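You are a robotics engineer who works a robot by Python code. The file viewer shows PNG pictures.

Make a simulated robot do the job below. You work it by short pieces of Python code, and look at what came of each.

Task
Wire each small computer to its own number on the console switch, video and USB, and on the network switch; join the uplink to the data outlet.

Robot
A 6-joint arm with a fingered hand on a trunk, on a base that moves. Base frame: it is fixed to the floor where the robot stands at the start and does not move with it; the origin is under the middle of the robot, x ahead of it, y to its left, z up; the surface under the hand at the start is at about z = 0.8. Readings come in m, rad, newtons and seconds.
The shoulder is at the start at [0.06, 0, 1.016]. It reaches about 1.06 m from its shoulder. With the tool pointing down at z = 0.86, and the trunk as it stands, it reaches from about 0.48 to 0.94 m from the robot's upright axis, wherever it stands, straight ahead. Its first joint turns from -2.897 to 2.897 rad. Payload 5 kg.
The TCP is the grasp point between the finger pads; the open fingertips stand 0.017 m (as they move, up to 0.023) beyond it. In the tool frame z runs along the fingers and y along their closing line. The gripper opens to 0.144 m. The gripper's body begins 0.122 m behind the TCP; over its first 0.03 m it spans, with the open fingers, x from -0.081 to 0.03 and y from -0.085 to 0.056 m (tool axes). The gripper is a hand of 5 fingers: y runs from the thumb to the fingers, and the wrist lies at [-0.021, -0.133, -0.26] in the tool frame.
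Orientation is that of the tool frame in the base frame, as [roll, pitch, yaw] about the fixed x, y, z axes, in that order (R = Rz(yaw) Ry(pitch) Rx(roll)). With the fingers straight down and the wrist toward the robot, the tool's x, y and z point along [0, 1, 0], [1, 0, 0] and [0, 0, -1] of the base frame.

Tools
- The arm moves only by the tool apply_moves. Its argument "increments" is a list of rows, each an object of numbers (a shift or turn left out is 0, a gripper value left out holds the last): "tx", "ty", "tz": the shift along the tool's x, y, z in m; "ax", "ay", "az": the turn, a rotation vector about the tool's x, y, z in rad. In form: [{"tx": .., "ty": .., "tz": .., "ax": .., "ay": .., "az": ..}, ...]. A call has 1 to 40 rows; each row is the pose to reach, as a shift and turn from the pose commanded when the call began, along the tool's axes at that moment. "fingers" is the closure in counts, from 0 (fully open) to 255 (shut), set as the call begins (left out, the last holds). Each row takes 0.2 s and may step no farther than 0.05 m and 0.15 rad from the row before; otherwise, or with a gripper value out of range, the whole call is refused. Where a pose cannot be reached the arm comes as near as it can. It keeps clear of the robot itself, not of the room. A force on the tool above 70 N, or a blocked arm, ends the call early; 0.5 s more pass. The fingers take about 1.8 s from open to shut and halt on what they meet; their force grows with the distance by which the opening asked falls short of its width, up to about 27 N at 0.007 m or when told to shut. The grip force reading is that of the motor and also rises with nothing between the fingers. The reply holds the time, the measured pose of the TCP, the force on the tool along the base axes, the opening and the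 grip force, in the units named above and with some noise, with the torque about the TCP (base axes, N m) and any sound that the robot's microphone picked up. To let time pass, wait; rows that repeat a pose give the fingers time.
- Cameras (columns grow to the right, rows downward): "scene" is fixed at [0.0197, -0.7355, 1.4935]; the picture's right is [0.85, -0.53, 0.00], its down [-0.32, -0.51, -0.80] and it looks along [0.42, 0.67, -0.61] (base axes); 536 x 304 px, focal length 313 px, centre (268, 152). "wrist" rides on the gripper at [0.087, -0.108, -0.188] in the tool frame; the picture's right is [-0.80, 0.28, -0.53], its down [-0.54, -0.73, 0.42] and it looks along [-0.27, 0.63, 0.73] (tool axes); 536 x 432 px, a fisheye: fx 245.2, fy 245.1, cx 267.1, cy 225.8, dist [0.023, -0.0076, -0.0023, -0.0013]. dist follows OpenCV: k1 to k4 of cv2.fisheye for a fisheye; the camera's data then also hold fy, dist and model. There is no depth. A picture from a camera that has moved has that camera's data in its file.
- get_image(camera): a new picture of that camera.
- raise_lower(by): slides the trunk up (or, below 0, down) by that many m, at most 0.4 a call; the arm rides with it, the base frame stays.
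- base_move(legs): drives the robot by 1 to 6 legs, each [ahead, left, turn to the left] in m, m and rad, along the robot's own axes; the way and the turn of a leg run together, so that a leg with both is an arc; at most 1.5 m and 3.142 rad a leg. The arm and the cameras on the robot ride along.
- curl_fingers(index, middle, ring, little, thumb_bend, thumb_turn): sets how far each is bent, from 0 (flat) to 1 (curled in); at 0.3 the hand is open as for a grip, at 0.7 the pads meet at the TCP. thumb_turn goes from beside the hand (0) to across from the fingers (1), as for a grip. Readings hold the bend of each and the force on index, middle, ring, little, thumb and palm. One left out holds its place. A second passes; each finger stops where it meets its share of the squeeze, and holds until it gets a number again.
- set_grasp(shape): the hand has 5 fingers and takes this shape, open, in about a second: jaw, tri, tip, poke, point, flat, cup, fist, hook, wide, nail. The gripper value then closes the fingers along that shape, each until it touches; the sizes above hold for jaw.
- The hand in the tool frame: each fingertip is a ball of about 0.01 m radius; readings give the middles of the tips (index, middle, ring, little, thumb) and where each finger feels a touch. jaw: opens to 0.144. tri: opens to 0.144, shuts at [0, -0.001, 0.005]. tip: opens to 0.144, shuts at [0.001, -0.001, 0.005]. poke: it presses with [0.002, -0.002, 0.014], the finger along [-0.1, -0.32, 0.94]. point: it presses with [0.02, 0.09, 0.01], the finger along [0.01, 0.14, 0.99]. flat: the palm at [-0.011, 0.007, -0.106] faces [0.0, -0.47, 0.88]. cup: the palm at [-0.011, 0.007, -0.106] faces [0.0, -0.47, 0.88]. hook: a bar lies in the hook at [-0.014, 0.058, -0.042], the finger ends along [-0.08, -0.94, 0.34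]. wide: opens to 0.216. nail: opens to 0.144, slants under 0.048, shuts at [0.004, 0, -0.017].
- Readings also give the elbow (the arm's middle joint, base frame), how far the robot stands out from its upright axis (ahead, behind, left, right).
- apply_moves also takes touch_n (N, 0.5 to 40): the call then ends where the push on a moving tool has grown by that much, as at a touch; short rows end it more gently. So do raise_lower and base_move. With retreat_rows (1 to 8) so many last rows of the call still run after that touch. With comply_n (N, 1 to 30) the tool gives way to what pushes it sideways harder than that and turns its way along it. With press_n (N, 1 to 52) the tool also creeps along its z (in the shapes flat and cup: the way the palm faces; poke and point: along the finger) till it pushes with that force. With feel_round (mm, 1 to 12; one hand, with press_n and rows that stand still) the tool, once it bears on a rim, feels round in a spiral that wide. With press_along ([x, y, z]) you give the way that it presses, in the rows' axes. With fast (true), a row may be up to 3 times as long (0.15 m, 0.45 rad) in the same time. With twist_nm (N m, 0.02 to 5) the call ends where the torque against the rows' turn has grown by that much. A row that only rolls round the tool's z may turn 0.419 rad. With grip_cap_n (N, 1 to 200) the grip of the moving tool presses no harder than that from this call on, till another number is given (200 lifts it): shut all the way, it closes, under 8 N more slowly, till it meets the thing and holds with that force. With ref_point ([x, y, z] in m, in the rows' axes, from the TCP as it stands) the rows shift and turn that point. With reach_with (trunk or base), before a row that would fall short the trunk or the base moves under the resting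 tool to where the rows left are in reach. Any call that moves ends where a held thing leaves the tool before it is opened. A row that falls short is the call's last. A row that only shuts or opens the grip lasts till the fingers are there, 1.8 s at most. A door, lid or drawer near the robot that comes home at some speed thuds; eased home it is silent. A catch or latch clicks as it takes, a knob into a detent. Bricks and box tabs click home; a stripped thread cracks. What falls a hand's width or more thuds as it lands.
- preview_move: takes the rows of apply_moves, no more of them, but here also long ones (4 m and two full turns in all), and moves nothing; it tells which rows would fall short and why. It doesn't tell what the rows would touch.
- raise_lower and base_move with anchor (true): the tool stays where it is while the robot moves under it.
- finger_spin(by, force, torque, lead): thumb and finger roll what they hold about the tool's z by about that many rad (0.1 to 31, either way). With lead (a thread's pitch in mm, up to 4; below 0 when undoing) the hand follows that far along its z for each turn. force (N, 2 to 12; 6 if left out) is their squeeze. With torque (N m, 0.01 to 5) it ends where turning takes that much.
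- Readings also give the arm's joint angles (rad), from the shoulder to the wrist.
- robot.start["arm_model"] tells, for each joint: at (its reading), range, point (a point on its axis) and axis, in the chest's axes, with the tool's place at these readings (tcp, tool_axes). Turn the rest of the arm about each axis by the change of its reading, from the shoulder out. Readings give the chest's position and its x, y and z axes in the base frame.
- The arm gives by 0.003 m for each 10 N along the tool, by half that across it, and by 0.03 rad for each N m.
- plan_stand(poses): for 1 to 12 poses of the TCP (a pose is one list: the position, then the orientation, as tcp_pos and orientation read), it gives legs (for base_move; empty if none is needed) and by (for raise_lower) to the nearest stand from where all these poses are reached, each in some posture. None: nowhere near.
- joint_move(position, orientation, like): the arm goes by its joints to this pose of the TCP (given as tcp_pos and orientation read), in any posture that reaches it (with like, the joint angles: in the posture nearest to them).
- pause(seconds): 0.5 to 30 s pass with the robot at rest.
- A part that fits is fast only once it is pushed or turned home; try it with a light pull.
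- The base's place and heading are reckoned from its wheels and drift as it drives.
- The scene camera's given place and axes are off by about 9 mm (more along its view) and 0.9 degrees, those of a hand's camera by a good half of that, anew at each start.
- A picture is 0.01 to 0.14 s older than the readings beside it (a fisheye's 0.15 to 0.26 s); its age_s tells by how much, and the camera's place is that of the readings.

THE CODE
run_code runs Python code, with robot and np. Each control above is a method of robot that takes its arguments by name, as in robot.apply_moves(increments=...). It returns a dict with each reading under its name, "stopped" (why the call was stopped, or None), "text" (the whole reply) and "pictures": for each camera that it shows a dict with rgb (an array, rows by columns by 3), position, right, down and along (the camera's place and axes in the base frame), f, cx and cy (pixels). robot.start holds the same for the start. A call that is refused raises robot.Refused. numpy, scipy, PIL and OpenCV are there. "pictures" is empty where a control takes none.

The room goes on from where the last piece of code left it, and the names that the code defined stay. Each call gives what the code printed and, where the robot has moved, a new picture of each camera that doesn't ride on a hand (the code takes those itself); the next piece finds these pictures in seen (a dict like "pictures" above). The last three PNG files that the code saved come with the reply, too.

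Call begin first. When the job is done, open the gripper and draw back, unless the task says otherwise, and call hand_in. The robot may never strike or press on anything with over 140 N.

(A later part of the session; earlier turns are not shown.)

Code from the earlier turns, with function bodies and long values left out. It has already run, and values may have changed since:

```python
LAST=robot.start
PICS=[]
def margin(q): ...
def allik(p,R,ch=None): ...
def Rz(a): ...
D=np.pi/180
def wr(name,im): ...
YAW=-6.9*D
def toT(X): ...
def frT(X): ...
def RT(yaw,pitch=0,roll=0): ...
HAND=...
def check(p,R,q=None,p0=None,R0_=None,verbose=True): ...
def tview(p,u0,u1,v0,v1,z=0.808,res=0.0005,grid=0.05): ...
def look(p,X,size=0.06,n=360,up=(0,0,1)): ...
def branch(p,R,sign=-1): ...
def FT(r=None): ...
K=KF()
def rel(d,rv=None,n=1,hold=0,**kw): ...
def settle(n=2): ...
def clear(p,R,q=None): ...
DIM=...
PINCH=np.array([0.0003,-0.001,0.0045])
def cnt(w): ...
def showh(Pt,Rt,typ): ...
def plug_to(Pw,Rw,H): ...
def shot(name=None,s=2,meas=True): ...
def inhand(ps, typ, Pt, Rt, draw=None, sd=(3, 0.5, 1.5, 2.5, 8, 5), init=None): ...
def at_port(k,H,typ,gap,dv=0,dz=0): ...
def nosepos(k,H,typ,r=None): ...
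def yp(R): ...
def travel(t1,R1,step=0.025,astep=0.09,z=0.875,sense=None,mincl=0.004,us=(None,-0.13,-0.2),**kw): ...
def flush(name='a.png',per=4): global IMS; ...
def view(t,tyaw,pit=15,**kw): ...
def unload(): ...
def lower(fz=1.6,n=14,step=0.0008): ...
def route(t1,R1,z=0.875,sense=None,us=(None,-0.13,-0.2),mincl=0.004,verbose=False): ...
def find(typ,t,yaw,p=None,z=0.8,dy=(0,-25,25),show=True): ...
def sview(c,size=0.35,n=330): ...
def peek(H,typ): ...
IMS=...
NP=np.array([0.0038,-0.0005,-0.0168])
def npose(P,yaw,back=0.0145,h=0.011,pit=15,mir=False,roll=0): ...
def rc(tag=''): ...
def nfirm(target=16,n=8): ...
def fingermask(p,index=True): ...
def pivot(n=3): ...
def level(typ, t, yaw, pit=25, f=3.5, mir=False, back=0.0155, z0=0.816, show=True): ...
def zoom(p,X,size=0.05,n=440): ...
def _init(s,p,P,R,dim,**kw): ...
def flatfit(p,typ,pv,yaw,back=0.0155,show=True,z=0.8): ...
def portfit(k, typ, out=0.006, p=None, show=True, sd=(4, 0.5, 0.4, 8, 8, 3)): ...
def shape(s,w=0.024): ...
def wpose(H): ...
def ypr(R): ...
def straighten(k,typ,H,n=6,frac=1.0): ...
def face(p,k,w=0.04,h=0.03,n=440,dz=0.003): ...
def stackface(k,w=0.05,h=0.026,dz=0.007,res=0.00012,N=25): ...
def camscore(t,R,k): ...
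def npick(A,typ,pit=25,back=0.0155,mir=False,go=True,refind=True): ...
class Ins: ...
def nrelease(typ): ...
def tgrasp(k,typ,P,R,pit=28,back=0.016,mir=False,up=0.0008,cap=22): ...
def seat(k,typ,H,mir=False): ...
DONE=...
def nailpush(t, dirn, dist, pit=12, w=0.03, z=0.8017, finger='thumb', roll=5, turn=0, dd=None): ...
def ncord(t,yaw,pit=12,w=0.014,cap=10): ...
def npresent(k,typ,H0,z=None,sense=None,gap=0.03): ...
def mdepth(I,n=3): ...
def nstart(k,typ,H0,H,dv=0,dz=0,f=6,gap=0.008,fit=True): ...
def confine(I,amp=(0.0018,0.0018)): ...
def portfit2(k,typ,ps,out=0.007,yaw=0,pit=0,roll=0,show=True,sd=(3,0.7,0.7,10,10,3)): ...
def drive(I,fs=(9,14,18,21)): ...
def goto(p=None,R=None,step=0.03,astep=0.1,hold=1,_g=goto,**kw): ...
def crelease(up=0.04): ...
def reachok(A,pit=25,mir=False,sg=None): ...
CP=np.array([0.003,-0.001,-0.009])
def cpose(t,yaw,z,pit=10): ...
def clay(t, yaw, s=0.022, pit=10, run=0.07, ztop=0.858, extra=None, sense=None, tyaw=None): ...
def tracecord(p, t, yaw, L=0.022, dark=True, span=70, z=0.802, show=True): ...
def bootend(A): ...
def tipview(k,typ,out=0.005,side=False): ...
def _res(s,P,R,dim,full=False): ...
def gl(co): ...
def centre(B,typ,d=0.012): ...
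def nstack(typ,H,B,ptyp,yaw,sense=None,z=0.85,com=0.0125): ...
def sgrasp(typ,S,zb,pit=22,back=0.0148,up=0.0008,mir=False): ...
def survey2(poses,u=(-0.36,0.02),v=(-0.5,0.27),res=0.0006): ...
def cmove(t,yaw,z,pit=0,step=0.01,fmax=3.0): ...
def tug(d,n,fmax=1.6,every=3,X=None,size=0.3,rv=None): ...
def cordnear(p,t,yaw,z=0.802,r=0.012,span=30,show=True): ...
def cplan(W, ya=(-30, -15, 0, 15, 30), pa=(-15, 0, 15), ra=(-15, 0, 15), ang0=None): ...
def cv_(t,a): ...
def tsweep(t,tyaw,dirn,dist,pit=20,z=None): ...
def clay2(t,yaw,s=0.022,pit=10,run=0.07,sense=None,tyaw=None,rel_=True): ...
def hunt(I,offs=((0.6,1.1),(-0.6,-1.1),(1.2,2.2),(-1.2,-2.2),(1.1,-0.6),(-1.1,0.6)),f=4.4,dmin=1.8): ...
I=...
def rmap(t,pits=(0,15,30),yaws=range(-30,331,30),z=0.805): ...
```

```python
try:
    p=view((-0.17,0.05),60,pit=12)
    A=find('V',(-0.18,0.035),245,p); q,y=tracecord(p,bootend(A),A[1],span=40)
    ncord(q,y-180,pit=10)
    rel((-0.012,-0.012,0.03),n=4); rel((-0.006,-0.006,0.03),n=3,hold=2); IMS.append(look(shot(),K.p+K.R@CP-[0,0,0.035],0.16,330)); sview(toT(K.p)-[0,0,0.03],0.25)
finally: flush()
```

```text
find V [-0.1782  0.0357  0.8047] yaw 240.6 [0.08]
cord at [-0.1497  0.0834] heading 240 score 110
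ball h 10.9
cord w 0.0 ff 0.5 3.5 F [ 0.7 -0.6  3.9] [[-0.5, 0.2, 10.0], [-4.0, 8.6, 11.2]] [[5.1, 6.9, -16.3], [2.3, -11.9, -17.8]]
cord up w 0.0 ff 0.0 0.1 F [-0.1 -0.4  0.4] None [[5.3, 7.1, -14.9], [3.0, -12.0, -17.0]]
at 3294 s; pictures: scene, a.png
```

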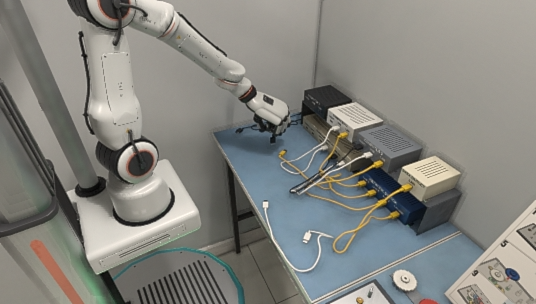

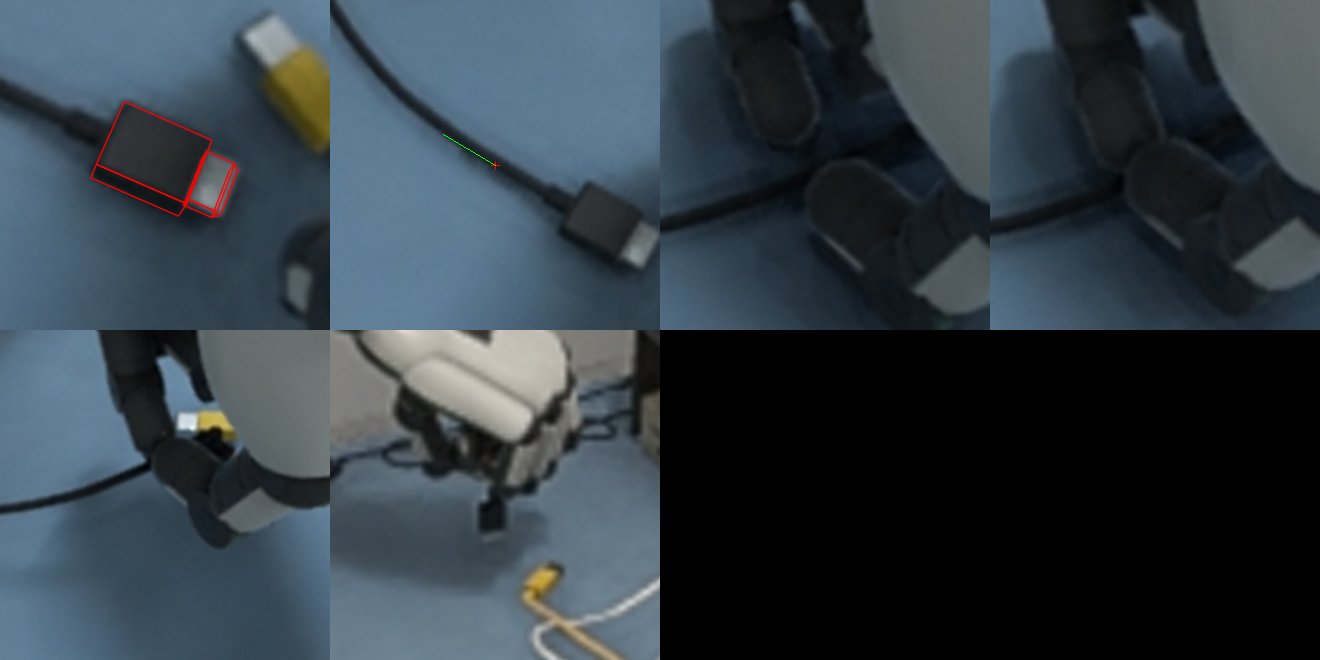

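```python
try:
    print(np.round(LAST['tips'],3) if 'tips' in LAST else list(LAST.keys()))
    g,R=cpose((-0.15,0.075),130,0.868,10); check(g,R)
    ps=route(toT(cpose((-0.125,0.085),205,0.862,5)[0]),RT(205,5),toT(g)[2],+1,(None,),0.003)
    print(None if ps is None else [(np.round(toT(a),3),np.round(yp(b))) for a,b in ps])
finally: flush()
```

```text
['stopped', 'text', 'time', 'tcp_pos', 'orientation', 'force', 'mean force', 'torque', 'width', 'finger_force', 'shape', 'bend', 'finger forces', 'fingertips', 'joint angles', 'elbow', 'trunk travel left (down, up)', 'robot x, y, heading', 'stands out', 'chest position', 'chest axes', 'pictures']
q [ 0.08  0.19  0.    2.1   0.79  0.71 -1.53] margin 0.22 jump 0.37 err 0.0001 {'table': 0.041, 'dev': 0.058, 'wall': 0.071, 'back': 0.191}
[(array([-0.167,  0.067,  0.859]), array([60., 10.])), (array([-0.164,  0.068,  0.859]), array([64.,  3.])), (array([-0.161,  0.069,  0.859]), array([68., -5.])), (array([-0.159,  0.07 ,  0.859]), array([ 72., -11.])), (array([-0.156,  0.071,  0.859]), array([ 77., -16.])), (array([-0.154,  0.073,  0.859]), array([ 82., -19.])), (array([-0.151,  0.074,  0.859]), array([ 88., -21.])), (array([-0.149,  0.075,  0.859]), array([ 96., -20.])), (array([-0.146,  0.076,  0.859]), array([105., -17.])), (array([-0.144,  0.077,  0.859]), array([118., -11.])), (array([-0.141,  0.078,  0.859]), array([132.,  -3.])), (array([-0.139,  0.08 ,  0.859]), array([147.,   6.])), (array([-0.136,  0.081,  0.859]), array([161.,  13.])), (array([-0.134,  0.082,  0.859]), array([172.,  18.])), (array([-0.131,  0.083,  0.859]), array([-178.,   19.])), (array([-0.128,  0.084,  0.859]), array([-170.,   17.])), (array([-0.126,  0.086,  0.859]), array([-163.,   12.])), (array([-0.123,  0.087,  0.859]), array([-155.,    5.])),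 (array([-0.123,  0.087,  0.853]), array([-155.,    5.]))]
at 3294 s; pictures: none, as the robot has not moved
```

```python
try:
    clay2((-0.115,0.088),25,s=0.022,pit=5,run=0.05,sense=+1,tyaw=205)
    settle(1); p=shot(); wr('b.png',tview(PICS[-1],-0.33,0.03,-0.06,0.27,res=0.0005,z=0.803)); print(np.round(LAST['joint angles'],2))
finally: flush()
```

```text
[ 0.05  0.56  0.    1.62  0.12  1.59 -2.63]
at 3319 s; pictures: scene, b.png, a.png
```

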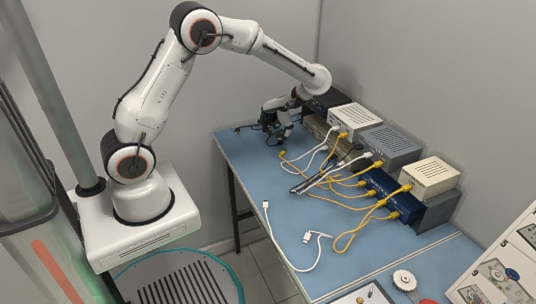

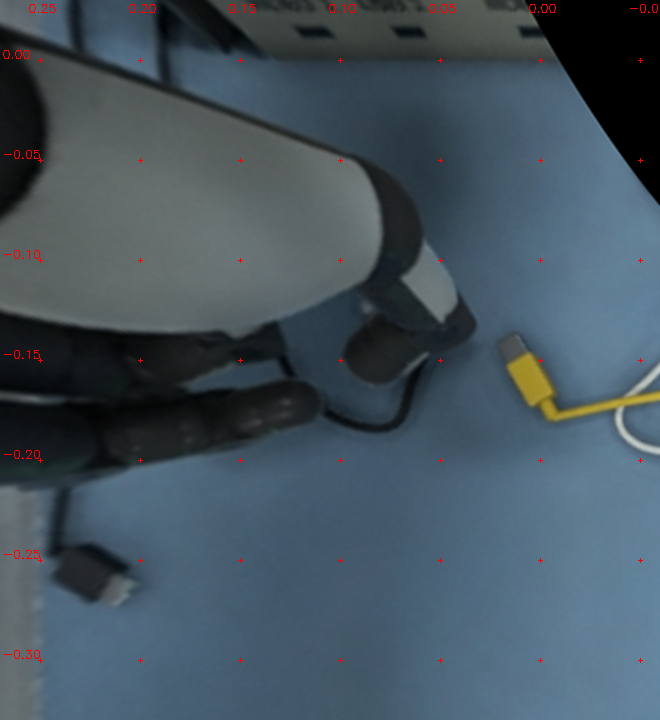

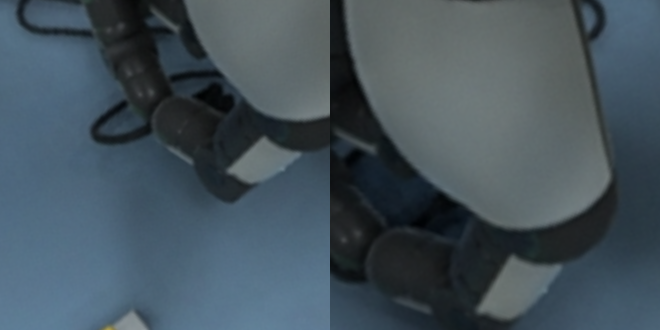

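```python
try:
    travel((-0.19,0.05,0.92),RT(55,5),z=0.9,sense=-1); settle(1); p=shot()
    wr('b.png',tview(PICS[-1],-0.36,0.12,-0.08,0.28,res=0.0005,z=0.803)); print(np.round(LAST['joint angles'],2))
finally: flush()
```

```text
[-0.36 -0.1   0.    2.26 -1.04  0.89  1.43]
at 3331 s; pictures: scene, b.png
```

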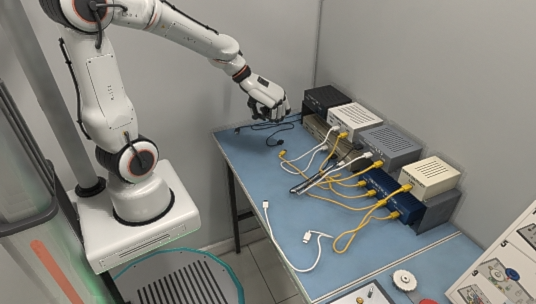

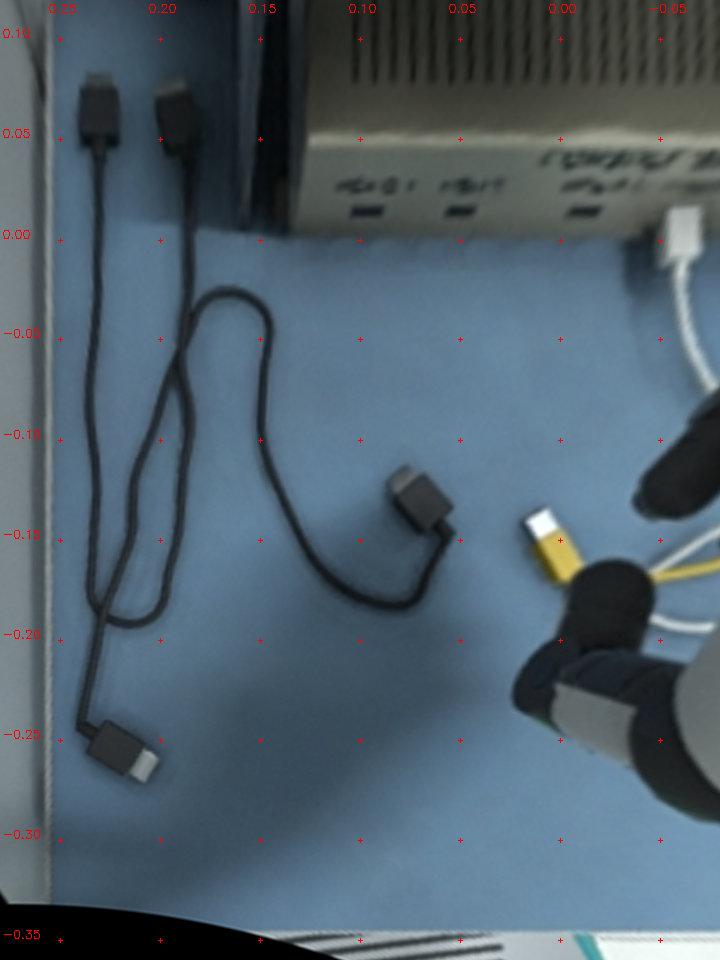

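```python
def hover(typ,H0,B,yaw,com=0.0125,ptyp='L',via=()):
    Rb=Rz(YAW+yaw*D); Pw=centre(B,ptyp)+Rb@[com,0,0]; Pw[2]=0.8+DIM[ptyp][2]+DIM[typ][2]/2
    g,Rp=plug_to(Pw,Rb,H0)
    for d in via: goto(g+Rz(YAW)@np.array(d),Rp,step=0.01,astep=0.07,hold=0)
    goto(g+[0,0,0.012],Rp,step=0.008,astep=0.06); settle(1); p=shot(); IMS.append(look(p,Pw-[0,0,0.005],0.14,330)); rc()
    H=inhand([PICS[-1]],typ,*H0,IMS,sd=(0.8,0.5,1.2,1.5,3,3)); showh(*H,typ); return Pw,yaw,H
def putdown(typ,Pw,yaw,H,z=0.8112):
    g,Rp=plug_to(Pw,Rz(YAW+yaw*D),H); goto(g+[0,0,0.004],Rp,step=0.004); lower(fz=1.3,n=10); print('stack z %.1f'%((K.p-g)[2]*1e3),np.round(FT(),1))
    rel((0,0,0.0004),hold=1,fingers=255,grip_cap_n=3); rel((0,0,0),hold=3,fingers=cnt(DIM[typ][1]+0.004)); rel((0,0,0),hold=2,fingers=cnt(DIM[typ][1]+0.010)); rel((0,0,0.035),n=5,hold=1)
    shape('tip',DIM[typ][1]+0.01); return find(typ,toT(Pw)[:2],yaw,shot(),z=z)
try:
    p=view((-0.145,0.04),35,pit=15)
    A=find('V',(-0.123,0.078),45,p); B=find('L',(-0.147,0.008),30,p); reachok(A,20)
    H0=npick(A,'V',pit=20); rel((0,0,0.018),n=3,hold=1); rc('up')
    Pw,yaw,H=hover('V',H0,B,20,via=[(-0.01,0.02,0.016)])
finally: flush()
```

```text
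find V [-0.1246  0.0764  0.8047] yaw 35.8 [0.22]
find L [-0.1499  0.0081  0.8056] yaw 31.2 [0.15]
reach 20 (array([-0.39,  0.27,  0.  ,  2.26, -1.5 ,  0.73,  2.51]), np.float64(0.3), {'table': 0.0, 'dev': 0.102, 'wall': 0.067, 'back': 0.235})
find V [-0.1245  0.0766  0.8047] yaw 39.9 [0.04]
ball h 12.6
down w 0.0298 ff 2.2 0.5 F [ 0.1 -0.2  2.4] [[-6.3, -7.4, 8.1], [-6.1, 9.2, 11.0]] [[2.8, 26.0, -15.2], [2.7, -27.4, -18.4]]
shut w 0.0152 ff 8.0 9.0 F [ 0.1 -0.3  1.3] [[-1.3, -7.8, 0.4], [-1.1, 9.7, 1.3]] [[4.8, 16.2, -16.3], [3.1, -20.9, -18.4]]
  nose [23.8 -0.2 -1.9] roll -0.1 yaw -1.9 pitch 20.1 contacts in plug [[-14.4, -10.2, 6.0], [-16.9, 10.3, 8.1]]
up w 0.0151 ff 7.9 8.0 F [-0.9  0.3  0. ] [[-0.2, -7.2, 0.2], [-0.1, 10.6, 0.9]] [[4.8, 16.2, -16.3], [3.1, -20.9, -18.4]]
 w 0.0147 ff 8.1 8.2 F [-0.1  0.1 -0. ] [[-1.7, -6.9, 0.7], [0.0, 10.3, 0.0]] [[4.8, 16.2, -16.3], [3.1, -20.9, -18.4]]
  nose [24.7 -0.5 -3. ] roll 0.6 yaw -1.1 pitch 19.9 contacts in plug [[-16.0, -10.2, 4.6], [-17.3, 9.7, 7.0]]
at 3354 s; pictures: scene, a.png
```

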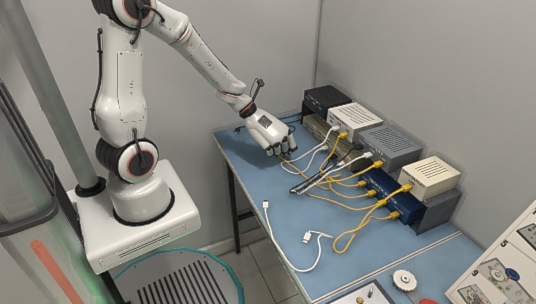

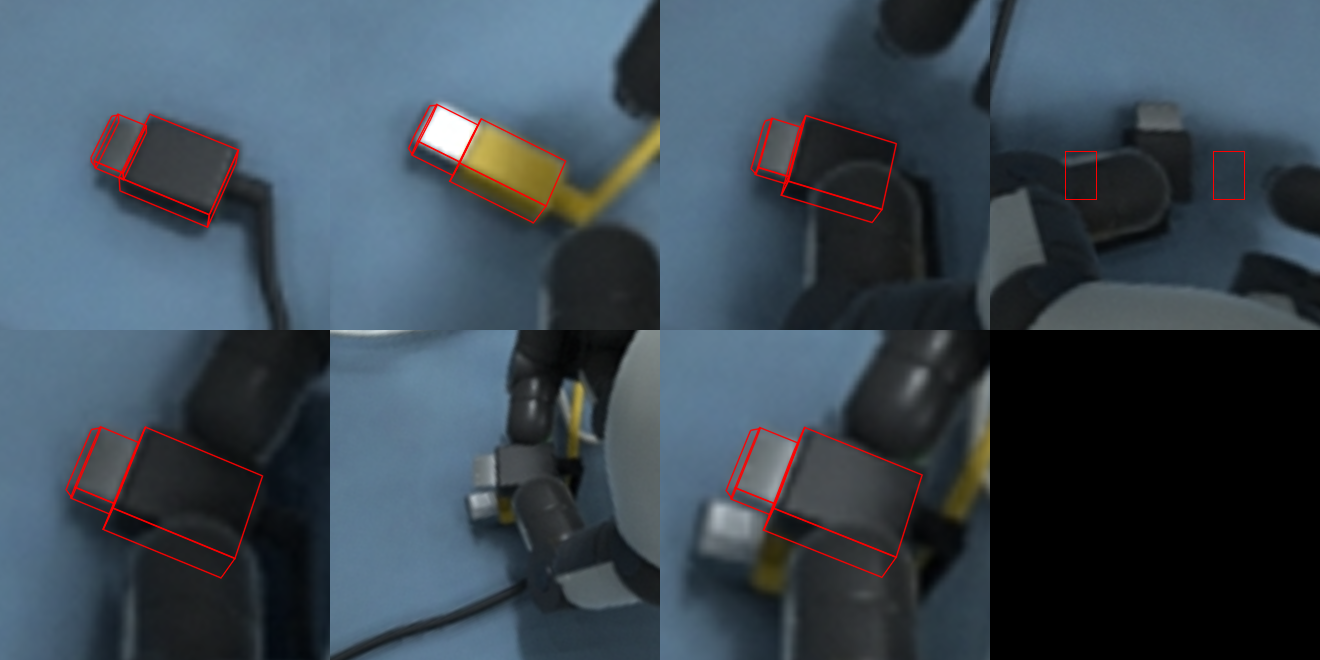

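```python
try:
    Pw,yaw,H=hover('V',H0,B,5,com=0.012)
    S=putdown('V',Pw,yaw,H)
finally: flush()
```

```text
w 0.0143 ff 8.4 8.5 F [0.1 0.  0. ] [[-0.9, -8.2, 0.4], [-0.7, 8.7, -0.2]] [[4.6, 17.4, -16.7], [3.7, -20.0, -18.1]]
  nose [24.8 -0.1 -2.7] roll 0.7 yaw -0.9 pitch 20.0 contacts in plug [[-15.8, -9.6, 5.7], [-17.5, 10.9, 7.1]]
stack z -1.7 [-0.2 -0.1  1.9]
find V [-0.143   0.0029  0.8159] yaw 3.4 [0.34]
at 3373 s; pictures: scene, a.png
```

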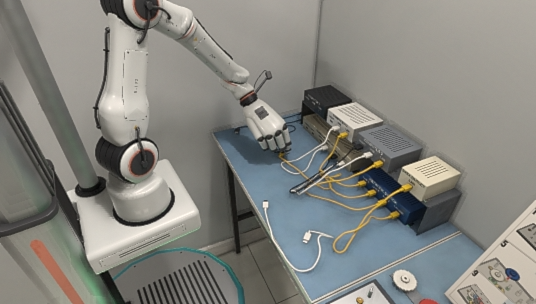

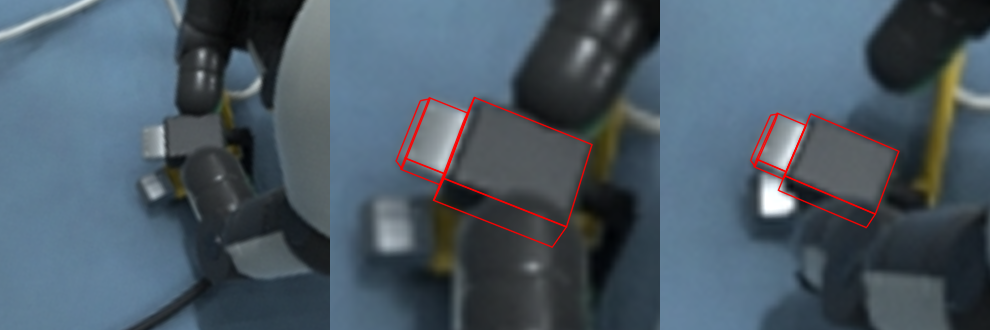

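```python
try:
    H0,H=sgrasp('V',S,0.8112,pit=23,up=0.0012)
    H=npresent('KV2','V',H0,z=0.84)
    g,Rp=at_port('KV2',H,'V',-0.009); q=branch(g,Rp,1); print(np.round(q,2),margin(q),clear(g,Rp,q))
finally: flush()
```

```text
see V [-0.1429  0.0032  0.8159] yaw 1.8 [0.3]
tgrasp w 0.0147 ff 6.6 6.6 F [-0.2 -0.1  0.1] [[0.2, -6.8, 0.3], [-0.1, 8.3, -1.3]] [[0.7, 14.8, 6.0], [0.4, -19.9, 4.2]]
  nose [21.3 -1.  14.7] roll 0.0 yaw 0.0 pitch 23.0 contacts in plug [[-13.5, -9.0, -0.2], [-15.4, 10.6, 2.7]]
firm w 0.0149 ff 18.7 18.7 F [-0.1 -0.1 -0.1] [[-0.2, -6.6, -1.6], [-0.9, 7.3, -0.1]] [[2.1, 15.0, 6.4], [1.3, -19.5, 3.6]]
  nose [21.4 -2.4 14.4] roll 0.8 yaw 2.3 pitch 23.6 contacts in plug [[-13.6, -9.3, 0.6], [-13.7, 10.1, 1.3]]
at KV2 w 0.0149 ff 18.7 18.8 F [-0.6  0.6 -1.1] [[-0.2, -7.6, -1.6], [-0.1, 7.9, 0.9]] [[2.1, 15.0, 6.4], [1.3, -19.5, 3.6]]
  nose [21.3 -2.2 14.7] roll 0.9 yaw 2.2 pitch 24.3 contacts in plug [[-13.1, -9.1, 1.1], [-14.0, 9.7, 1.1]]
[-0.28  0.56  0.    1.73 -1.27  1.23  2.4 ] 0.6062865236442079 {'table': np.float64(0.011), 'dev': np.float64(0.005), 'wall': np.float64(0.063), 'back': np.float64(0.113)}
at 3388 s; pictures: scene, a.png
```

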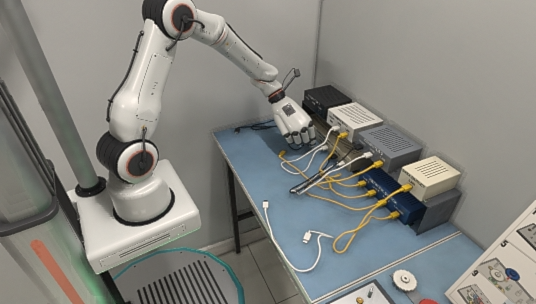

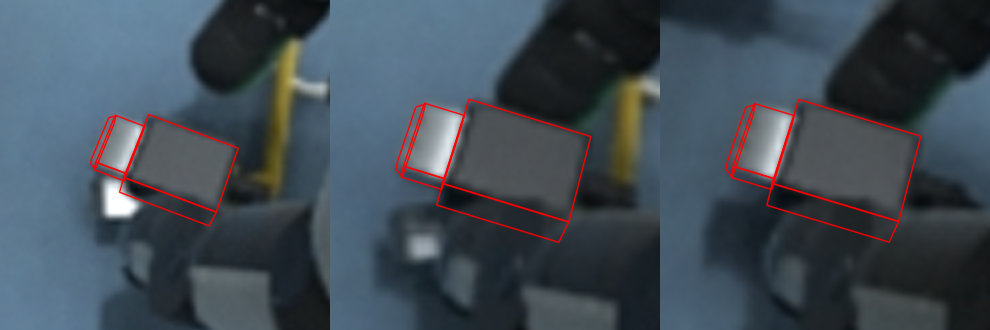

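```python
try:
    I=nstart('KV2','V',H0,H,gap=0.007); print('depth',I.depth())
    if I.depth()>2.3 and drive(I): seat('KV2','V',I.H); DONE.append('KV2')
finally: flush()
```

```text
nose [21.8 -1.6 14.5] roll 1.2 yaw 1.9 pitch 22.8 contacts in plug [[-13.6, -10.4, 1.4], [-14.2, 10.2, 1.7]]
 x [-0.5  0.   0. ] a [0. 0. 0.] F [ 0.1  0.1 -0. ] d -0.4 ff 19.5 19.5
 x [0.7 0.  0. ] a [0. 0. 0.] F [-1.  -0.3 -0. ] d 0.3 ff 19.4 19.4
 x [1.9 0.  0. ] a [0. 0. 0.] F [-1.5 -1.7 -0.5] d 1.2 ff 19.8 18.7
 x [ 3.1 -0.5  0. ] a [0. 0. 0.] F [-4.  -0.3 -0.1] d 1.3 ff 19.7 19.4
 x [ 4.  -0.5  0. ] a [0. 0. 0.] F [-5.2 -1.1  0. ] d 1.7 ff 19.8 19.3
 x [ 4.4 -0.8  0. ] a [0. 0. 0.] F [-5.6 -0.9  0.4] d 1.8 ff 19.6 19.2
nose [ 1.2 -1.  -2.1]
 w 0.0144 ff 19.7 19.3 F [-5.4 -0.6  0.1] [[-1.3, -5.9, -1.3], [0.2, 8.7, 0.5]] [[2.1, 15.0, 6.4], [-0.1, -19.3, 3.2]]
depth 1.8342973526003639
at 3397 s; pictures: scene, a.png
```

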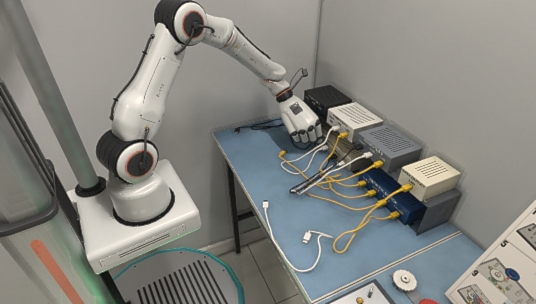

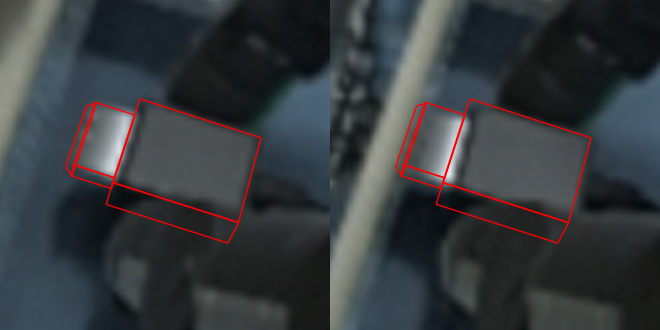

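```python
try:
    c=confine(I,amp=(0.0016,0.0016)); print(c)
    I.press(9,step=0.0012); peek(I.H,'V'); print(np.round(nosepos('KV2',I.H,'V'),1))
finally: flush()
```

```text
probe x [4.4 0.8 0. ] a [0. 0. 0.] F [-5.6 -1.5  0.5] d 1.8 ff 20.1 18.5
probe x [ 4.4 -2.4  0. ] a [0. 0. 0.] F [-3.5  1.   0.4] d 2.8 ff 19.2 20.4
probe x [ 4.4 -1.1  1.6] a [0. 0. 0.] F [-4.7 -0.5 -0.5] d 2.3 ff 19.8 19.2
probe x [ 4.4 -1.1 -1.6] a [0. 0. 0.] F [-5.2  0.5  0.8] d 2.0 ff 18.7 20.1
[np.float64(2.581826780359665), np.float64(1.28)]
 x [ 5.6 -1.1  0.4] a [0. 0. 0.] F [-7.  -0.1  0. ] d 2.4 ff 19.1 19.2
 x [ 6.5 -1.1  0.4] a [0. 0. 0.] F [-8.   0.4 -0.2] d 2.9 ff 19.0 19.4
 x [ 6.9 -1.1  0.4] a [0. 0. 0.] F [-7.4  0.1  0. ] d 3.6 ff 19.4 19.3
 x [ 7.6 -1.1  0.4] a [0. 0. 0.] F [-9.  -0.7  1. ] d 3.6 ff 19.7 19.3
[ 5.2 -0.8 -0. ]
at 3405 s; pictures: scene, a.png
```

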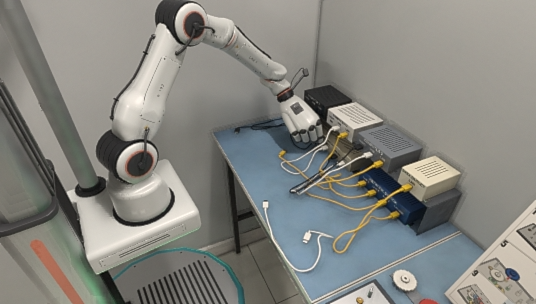

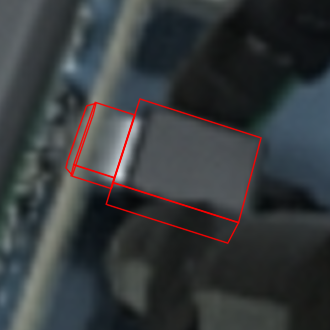

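```python
try:
    if drive(I,fs=(13,16,19)): seat('KV2','V',I.H); DONE.append('KV2')
    travel((-0.19,0.05,0.92),RT(55,5),z=0.9); settle(1); p=shot()
    wr('b.png',tview(PICS[-1],-0.36,0.12,-0.08,0.28,res=0.0005,z=0.803)); print(np.round(LAST['joint angles'],2))
finally: flush()
```

```text
drive [ 6.8 -1.7  0.7] x [10.6 -1.3  0.7] a [0. 0. 0.] F [-12.7  -0.    0.3] d 4.8 ff 19.4 20.2
HEARD ['heard: snap']
drive [ 8.4 -1.1 -0.7] x [13.  -1.3  0.7] a [0. 0. 0.] F [-9.9  0.2  0.5] d 8.5 ff 19.4 19.9
home [10.4 -2.2 -1.2] [-13.1   1.    0.1] []
pull [ 8.7  1.  -1.3] [ 2.9 -0.2 -1.6]
portfit KV2 gap -0.7 [-0.1  0.1] ypr [-0.8 -0.   1.2] [np.float64(0.198)]
[-0.37 -0.1   0.    2.26 -1.05  0.9   1.44]
at 3426 s; pictures: scene, b.png, a.png
```

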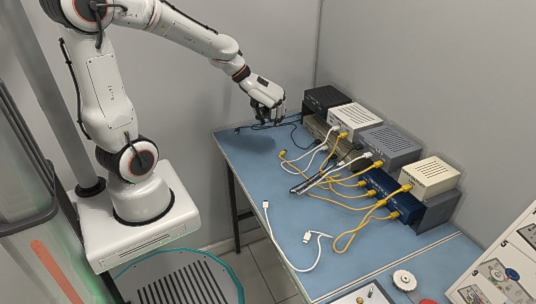

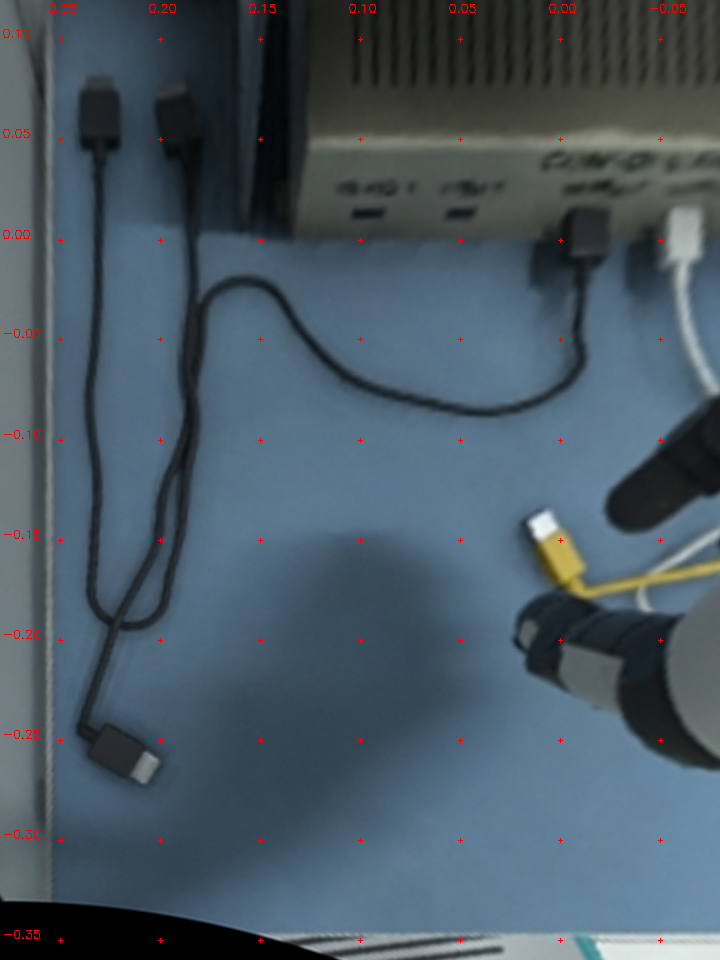

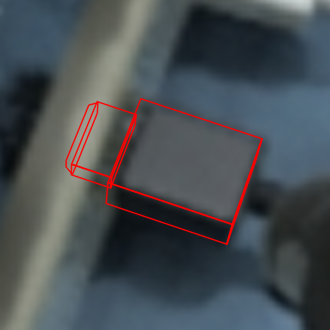

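```python
try:
    A=find('V',(-0.262,0.213),243,p); c=centre(A,'V'); print(toT(c))
    for yw in (63,90,120,135,150,165):
        for pit in (20,30,40):
            R=RT(yw,pit); g=np.r_[c[:2],0.8195]-R@PINCH; qs=[q for q in allik(g,R) if q[3]>0]
            print(yw,pit,[(np.round(q,2).tolist(),round(margin(q),2),{k:float(v) for k,v in clear(g,R,q).items()}) for q in qs if q[5]>0])
finally: flush()
```

```text
find V [-0.2617  0.2111  0.8047] yaw 238.0 [0.09]
[-0.2554  0.2213  0.8047]
63 20 [([-0.74, 0.08, 0.0, 2.41, -1.5, 0.66, 2.44], np.float64(0.15), {'table': 0.01, 'dev': 0.203, 'wall': -0.05, 'back': 0.335})]
63 30 [([-0.71, 0.06, 0.0, 2.53, -1.93, 0.59, 2.97], np.float64(0.03), {'table': 0.01, 'dev': 0.207, 'wall': -0.017, 'back': 0.339})]
63 40 [([-0.67, 0.08, 0.0, 2.63, -2.45, 0.68, -2.78], np.float64(-0.07), {'table': 0.01, 'dev': 0.211, 'wall': 0.015, 'back': 0.344})]
90 20 [([-0.51, 0.03, 0.0, 2.48, -2.15, 0.18, 2.76], np.float64(0.08), {'table': 0.01, 'dev': 0.195, 'wall': -0.003, 'back': 0.322})]
90 30 [([-0.4, 0.04, 0.0, 2.55, 2.89, 0.3, -2.33], np.float64(-0.03), {'table': 0.01, 'dev': 0.193, 'wall': 0.034, 'back': 0.322})]
90 40 [([-0.29, 0.11, 0.0, 2.6, 2.51, 0.59, -2.09], np.float64(-0.03), {'table': 0.01, 'dev': 0.191, 'wall': 0.034, 'back': 0.322})]
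120 20 [([-0.27, 0.12, 0.0, 2.37, 1.44, 0.41, -1.54], np.float64(0.2), {'table': 0.01, 'dev': 0.166, 'wall': 0.016, 'back': 0.299})]
120 30 [([-0.16, 0.19, 0.0, 2.35, 1.44, 0.65, -1.66], np.float64(0.21), {'table': 0.01, 'dev': 0.158, 'wall': 0.021, 'back': 0.291})]
120 40 [([-0.07, 0.29, 0.0, 2.32, 1.41, 0.87, -1.74], np.float64(0.24), {'table': 0.01, 'dev': 0.152, 'wall': 0.024, 'back': 0.285})]
135 20 [([-0.21, 0.21, 0.0, 2.25, 1.13, 0.65, -1.61], np.float64(0.31), {'table': 0.01, 'dev': 0.148, 'wall': 0.003, 'back': 0.281})]
135 30 [([-0.12, 0.3, 0.0, 2.2, 1.1, 0.86, -1.67], np.float64(0.37), {'table': 0.01, 'dev': 0.138, 'wall': 0.01, 'back': 0.271})]
135 40 [([-0.05, 0.41, 0.0, 2.14, 1.06, 1.06, -1.72], np.float64(0.43), {'table': 0.01, 'dev': 0.129, 'wall': 0.014, 'back': 0.262})]
150 20 [([-0.18, 0.3, 0.0, 2.12, 0.88, 0.87, -1.72], np.float64(0.45), {'table': 0.01, 'dev': 0.14, 'wall': -0.009, 'back': 0.27})]
150 30 [([-0.11, 0.41, 0.0, 2.03, 0.83, 1.07, -1.73], np.float64(0.53), {'table': 0.01, 'dev': 0.124, 'wall': -0.004, 'back': 0.243})]
150 40 [([-0.06, 0.52, 0.0, 1.94, 0.78, 1.26, -1.75], np.float64(0.62), {'table': 0.01, 'dev': 0.085, 'wall': 0.001, 'back': 0.212})]
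165 20 [([-0.18, 0.4, 0.0, 1.97, 0.67, 1.08, -1.85], np.float64(0.6), {'table': 0.01, 'dev': 0.132, 'wall': -0.018, 'back': 0.24})]
165 30 [([-0.14, 0.52, 0.0, 1.86, 0.59, 1.28, -1.83], np.float64(0.71), {'table': 0.01, 'dev': 0.086, 'wall': -0.015, 'back': 0.202})]
165 40 [([-0.1, 0.64, 0.0, 1.74, 0.53, 1.47, -1.82], np.float64(0.82), {'table': 0.01, 'dev': 0.042, 'wall': -0.013, 'back': 0.168})]
at 3426 s; pictures: a.png
```

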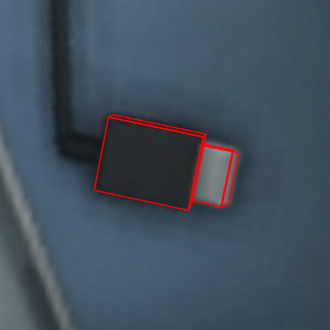

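```python
try:
    shape('nail',0.014)
    travel(toT(frT((-0.235,0.185,0.865))),RT(118,22),z=0.9); settle(1); p=shot(); print(np.round(LAST['joint angles'],2))
    wr('b.png',tview(PICS[-1],-0.31,-0.13,0.12,0.29,res=0.0003,z=0.803))
    A=find('V',(-0.262,0.211),238,p); q,y=cordnear(p,(-0.222,0.229),162,r=0.008,span=12)
    for yw,pit in ((118,20),(122,22),(115,20)):
        g,Rp=npose(frT((q[0],q[1],0.8)),yw,back=-0.003,pit=pit); qq=branch(g,Rp,1); print(yw,pit,np.round(qq,2),round(margin(qq),2),clear(g,Rp,qq))
        P=toT(g+HAND[:,:3]@Rp.T); i=np.argmax(P[:,1]+HAND[:,3]); print(HAND[i])
    print(np.round(LAST['fingertips'],3))
finally: flush()
```

```text
[-0.15  0.04  0.    2.34  1.12  0.53 -1.3 ]
find V [-0.2606  0.2111  0.8047] yaw 238.3 [0.08]
cord at [-0.2206  0.2333] heading 162 score 48
118 20 [-0.29  0.26  0.    2.28  1.65  0.38 -1.7 ] 0.29 {'table': np.float64(-0.02), 'dev': np.float64(0.137), 'wall': np.float64(0.0), 'back': np.float64(0.27)}
[ 0.006  0.052 -0.055  0.013]
122 22 [-0.25  0.29  0.    2.25  1.52  0.48 -1.68] 0.31 {'table': np.float64(-0.02), 'dev': np.float64(0.131), 'wall': np.float64(-0.002), 'back': np.float64(0.264)}
[ 0.006  0.052 -0.055  0.013]
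115 20 [-0.31  0.25  0.    2.3   1.77  0.33 -1.73] 0.27 {'table': np.float64(-0.02), 'dev': np.float64(0.141), 'wall': np.float64(0.002), 'back': np.float64(0.273)}
[ 0.003  0.036 -0.02   0.012]
[[ 0.004  0.018 -0.016]
 [-0.012 -0.006 -0.068]
 [-0.035 -0.01  -0.079]
 [-0.052 -0.011 -0.088]
 [ 0.003 -0.019 -0.017]]
at 3437 s; pictures: scene, b.png, a.png
```

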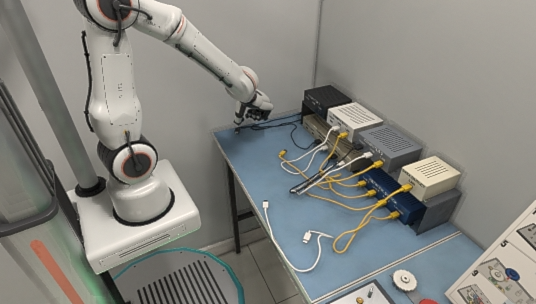

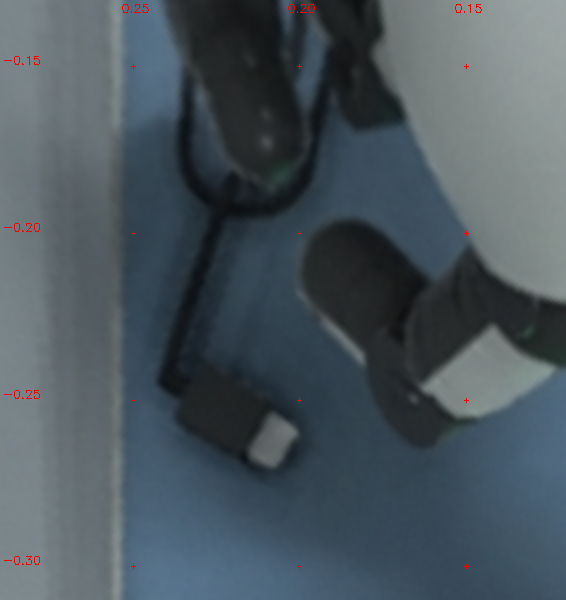

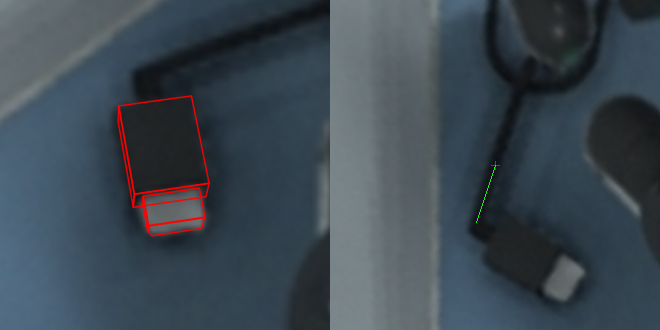

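```python
try:
    rel((0.0,-0.03,0.01),n=3); shape('tip',0.01); rel((0,0,0),hold=3,fingers=252)
    c=centre(A,'V',0.011); R=RT(122,28); g=np.r_[c[:2],0.8195]-R@PINCH; check(g+[0,0,0.02],R)
    goto(g+[0,0,0.02],R,step=0.012); settle(1); goto(g+[0,0,0.005],R,step=0.005,touch_n=4); lower(fz=2.0); print('h %.1f'%((K.p-g)[2]*1e3),np.round(FT(),1)); rc()
    IMS.append(look(shot(),c,0.1,330))
    d=np.array([np.cos(268*D),np.sin(268*D),0])
    for i in range(3):
        rel(d*0.008,n=2,hold=2,meas=False); print(np.round(FT(),1))
    IMS.append(look(shot(),c+Rz(YAW)@d*0.02,0.1,330))
finally: flush()
```

```text
q [-0.17  0.14  0.    2.33  1.3   0.64 -1.53] margin 0.22 jump 0.06 err 0.0000 {'table': 0.03, 'dev': 0.149, 'wall': 0.02, 'back': 0.282}
h 2.0 [ 0.1 -0.2  3.9]
 w 0.0 ff 0.0 0.1 F [ 0.1 -0.2  3.9] None [[1.8, 5.5, 6.3], [-0.1, -10.8, 4.3]]
[-0.1  0.2  3.5]
[ 0.3 -0.4  0.5]
[ 0.2 -0.3 -0.1]
at 3460 s; pictures: scene, a.png
```

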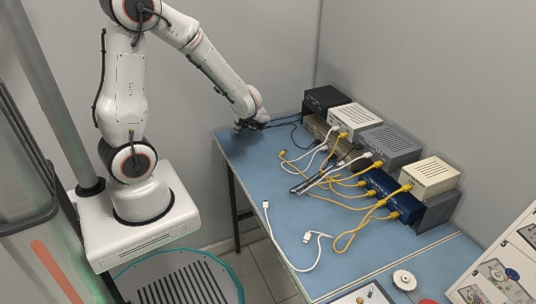

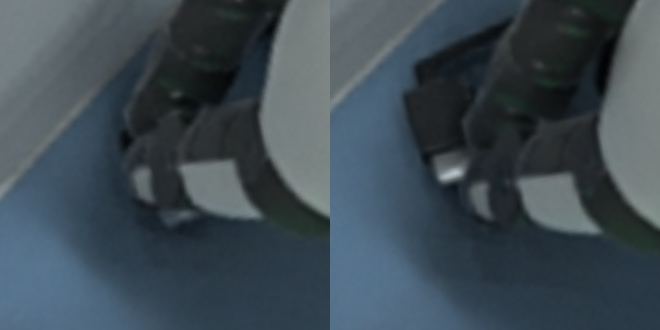

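```python
try:
    rel((0,-0.02,0.04),n=3); shape('nail',0.006); rel((0,0,0),hold=3,fingers=255,grip_cap_n=5); settle(1); p=shot()
    A=find('V',(-0.262,0.211),238,p); q,y=cordnear(p,(-0.215,0.231),162,r=0.008,span=12)
    t=np.array([-0.214,0.2435])
    for yw,pit in ((100,15),(105,15),(105,20),(110,20)):
        g,Rp=npose(frT((t[0],t[1],0.8)),yw,back=0.0,pit=pit); qq=branch(g,Rp,1); print(yw,pit,np.round(qq,2),round(margin(qq),2),clear(g,Rp,qq))
        P=toT(g+HAND[:,:3]@Rp.T); i=np.argmax(P[:,1]+HAND[:,3]); print(HAND[i])
    print(np.round(HAND,3).tolist()); print(NP,CP,PINCH)
finally: flush()
```

```text
find V [-0.261   0.2108  0.8047] yaw 234.5 [0.15]
cord at [-0.2149  0.2313] heading 158 score 61
100 15 [-0.47  0.22  0.    2.31 -2.53  0.11  2.97] 0.03 {'table': np.float64(-0.02), 'dev': np.float64(0.152), 'wall': np.float64(-0.026), 'back': np.float64(0.281)}
[ 0.087 -0.108 -0.188  0.03 ]
105 15 [-0.43  0.23  0.    2.3   2.83  0.09 -2.48] 0.03 {'table': np.float64(-0.02), 'dev': np.float64(0.146), 'wall': np.float64(-0.017), 'back': np.float64(0.278)}
[ 0.087 -0.108 -0.188  0.03 ]
105 20 [-0.38  0.24  0.    2.31  2.34  0.2  -2.03] 0.25 {'table': np.float64(-0.02), 'dev': np.float64(0.145), 'wall': np.float64(-0.001), 'back': np.float64(0.277)}
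[ 0.087 -0.108 -0.188  0.03 ]
110 20 [-0.35  0.25  0.    2.29  1.99  0.26 -1.81] 0.27 {'table': np.float64(-0.02), 'dev': np.float64(0.139), 'wall': np.float64(-0.002), 'back': np.float64(0.271)}
[ 0.003  0.036 -0.02   0.012]
[[0.0, -0.018, 0.004, 0.009], [0.0, -0.032, -0.02, 0.013], [0.0, -0.05, -0.055, 0.017], [0.0, -0.05, -0.1, 0.03], [0.0, -0.05, -0.14, 0.035], [0.0, 0.018, 0.005, 0.009], [0.003, 0.036, -0.02, 0.012], [0.006, 0.052, -0.055, 0.013], [0.012, 0.04, -0.11, 0.02], [-0.015, 0.043, -0.06, 0.013], [-0.04, 0.04, -0.07, 0.013], [-0.065, 0.035, -0.08, 0.013], [-0.015, 0.01, -0.055, 0.012], [-0.04, 0.005, -0.065, 0.012], [-0.06, 0.0, -0.075, 0.012], [-0.06, 0.02, -0.12, 0.022], [-0.02, 0.025, -0.125, 0.025], [-0.025, -0.03, -0.16, 0.045], [-0.021, -0.091, -0.204, 0.048], [0.087, -0.108, -0.188, 0.03], [-0.021, -0.133, -0.26, 0.06]]
[ 0.0038 -0.0005 -0.0168] [ 0.003 -0.001 -0.009] [ 0.0003 -0.001   0.0045]
at 3472 s; pictures: scene, a.png
```

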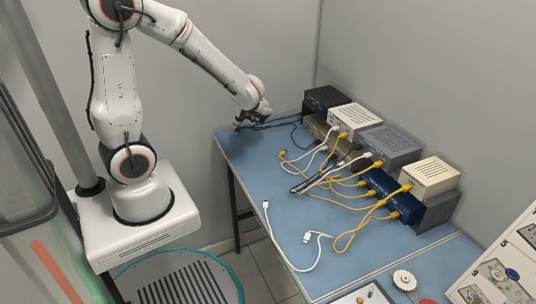

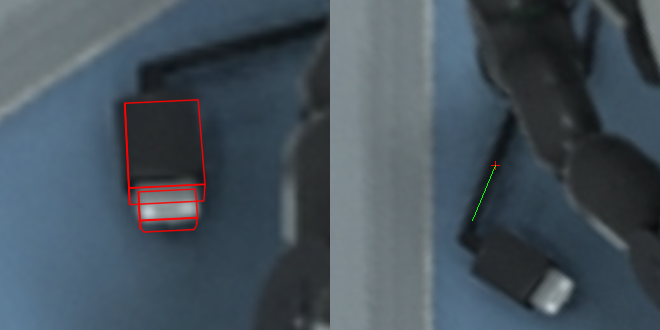

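```python
try:
    t=np.array([-0.206,0.2435]); g,Rp=npose(frT((t[0],t[1],0.8)),103,back=0.0,pit=26)
    off=Rz(YAW)@[0,-0.015,0.035]; check(g+off,Rp); check(g,Rp,p0=g+off,R0_=Rp)
    goto(g+off,Rp,step=0.01,astep=0.06); settle(1); goto(g+[0,0,0.012],Rp,step=0.004,touch_n=2.5); print(np.round(FT(),1),LAST['stopped'])
    IMS.append(look(shot(),frT((t[0],t[1]-0.01,0.805)),0.1,330))
    if np.linalg.norm(FT())<1.5:
        goto(g+[0,0,0.004],Rp,step=0.003,touch_n=2.5); lower(fz=1.5); print('ball h %.1f'%(((K.p+K.R@NP)[2]+FT()[2]/2200-0.8)*1e3),np.round(FT(),1)); rel((0,0,0.0012))
        IMS.append(look(shot(),frT((t[0],t[1]-0.01,0.805)),0.1,330))
        d=np.array([np.cos(255*D),np.sin(255*D),0])
        rel(d*0.03,n=6,hold=1,touch_n=4); print(np.round(FT(),1)); IMS.append(look(shot(),frT((-0.23,0.21,0.805)),0.12,330))
finally: flush()
```

```text
q [-0.3   0.17  0.    2.33  1.9   0.29 -1.62] margin 0.21 jump 0.17 err 0.0000 {'table': 0.016, 'dev': 0.138, 'wall': 0.016, 'back': 0.271}
q [-0.33  0.27  0.    2.32  2.23  0.33 -1.95] margin 0.24 jump 0.90 err 0.0000 {'table': -0.019, 'dev': 0.138, 'wall': 0.001, 'back': 0.271}
[ 0.2 -0.2  0.7] None
STOP stopped in row 4: the force on the tool changed by as much as was asked; the commanded pose now lies on the row's line, as far along as the tool got
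ball h 16.1 [-0.   0.3  2.6]
[-0.1  0.3  0.3]
at 3482 s; pictures: scene, a.png
```

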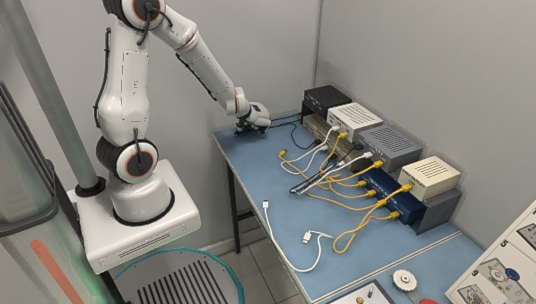

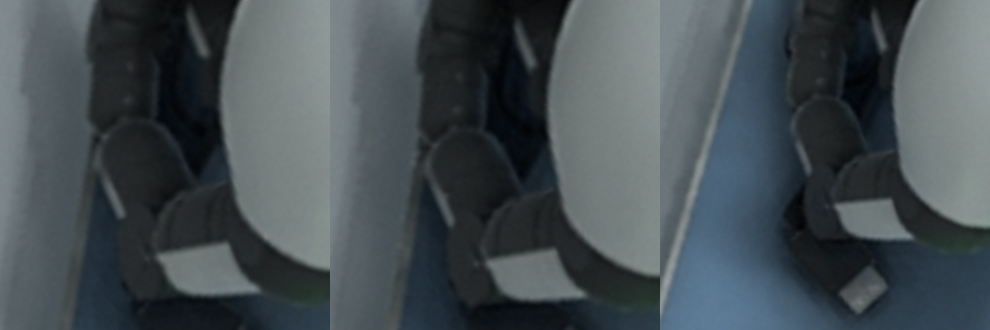

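```python
try:
    rel((0,-0.005,0.03),n=3); goto(frT((-0.215,0.16,0.865)),RT(120,20),step=0.012); settle(1); p=shot()
    wr('b.png',tview(PICS[-1],-0.33,-0.11,0.1,0.29,res=0.0003,z=0.803))
finally: flush()
```

```text
at 3487 s; pictures: scene, b.png
```

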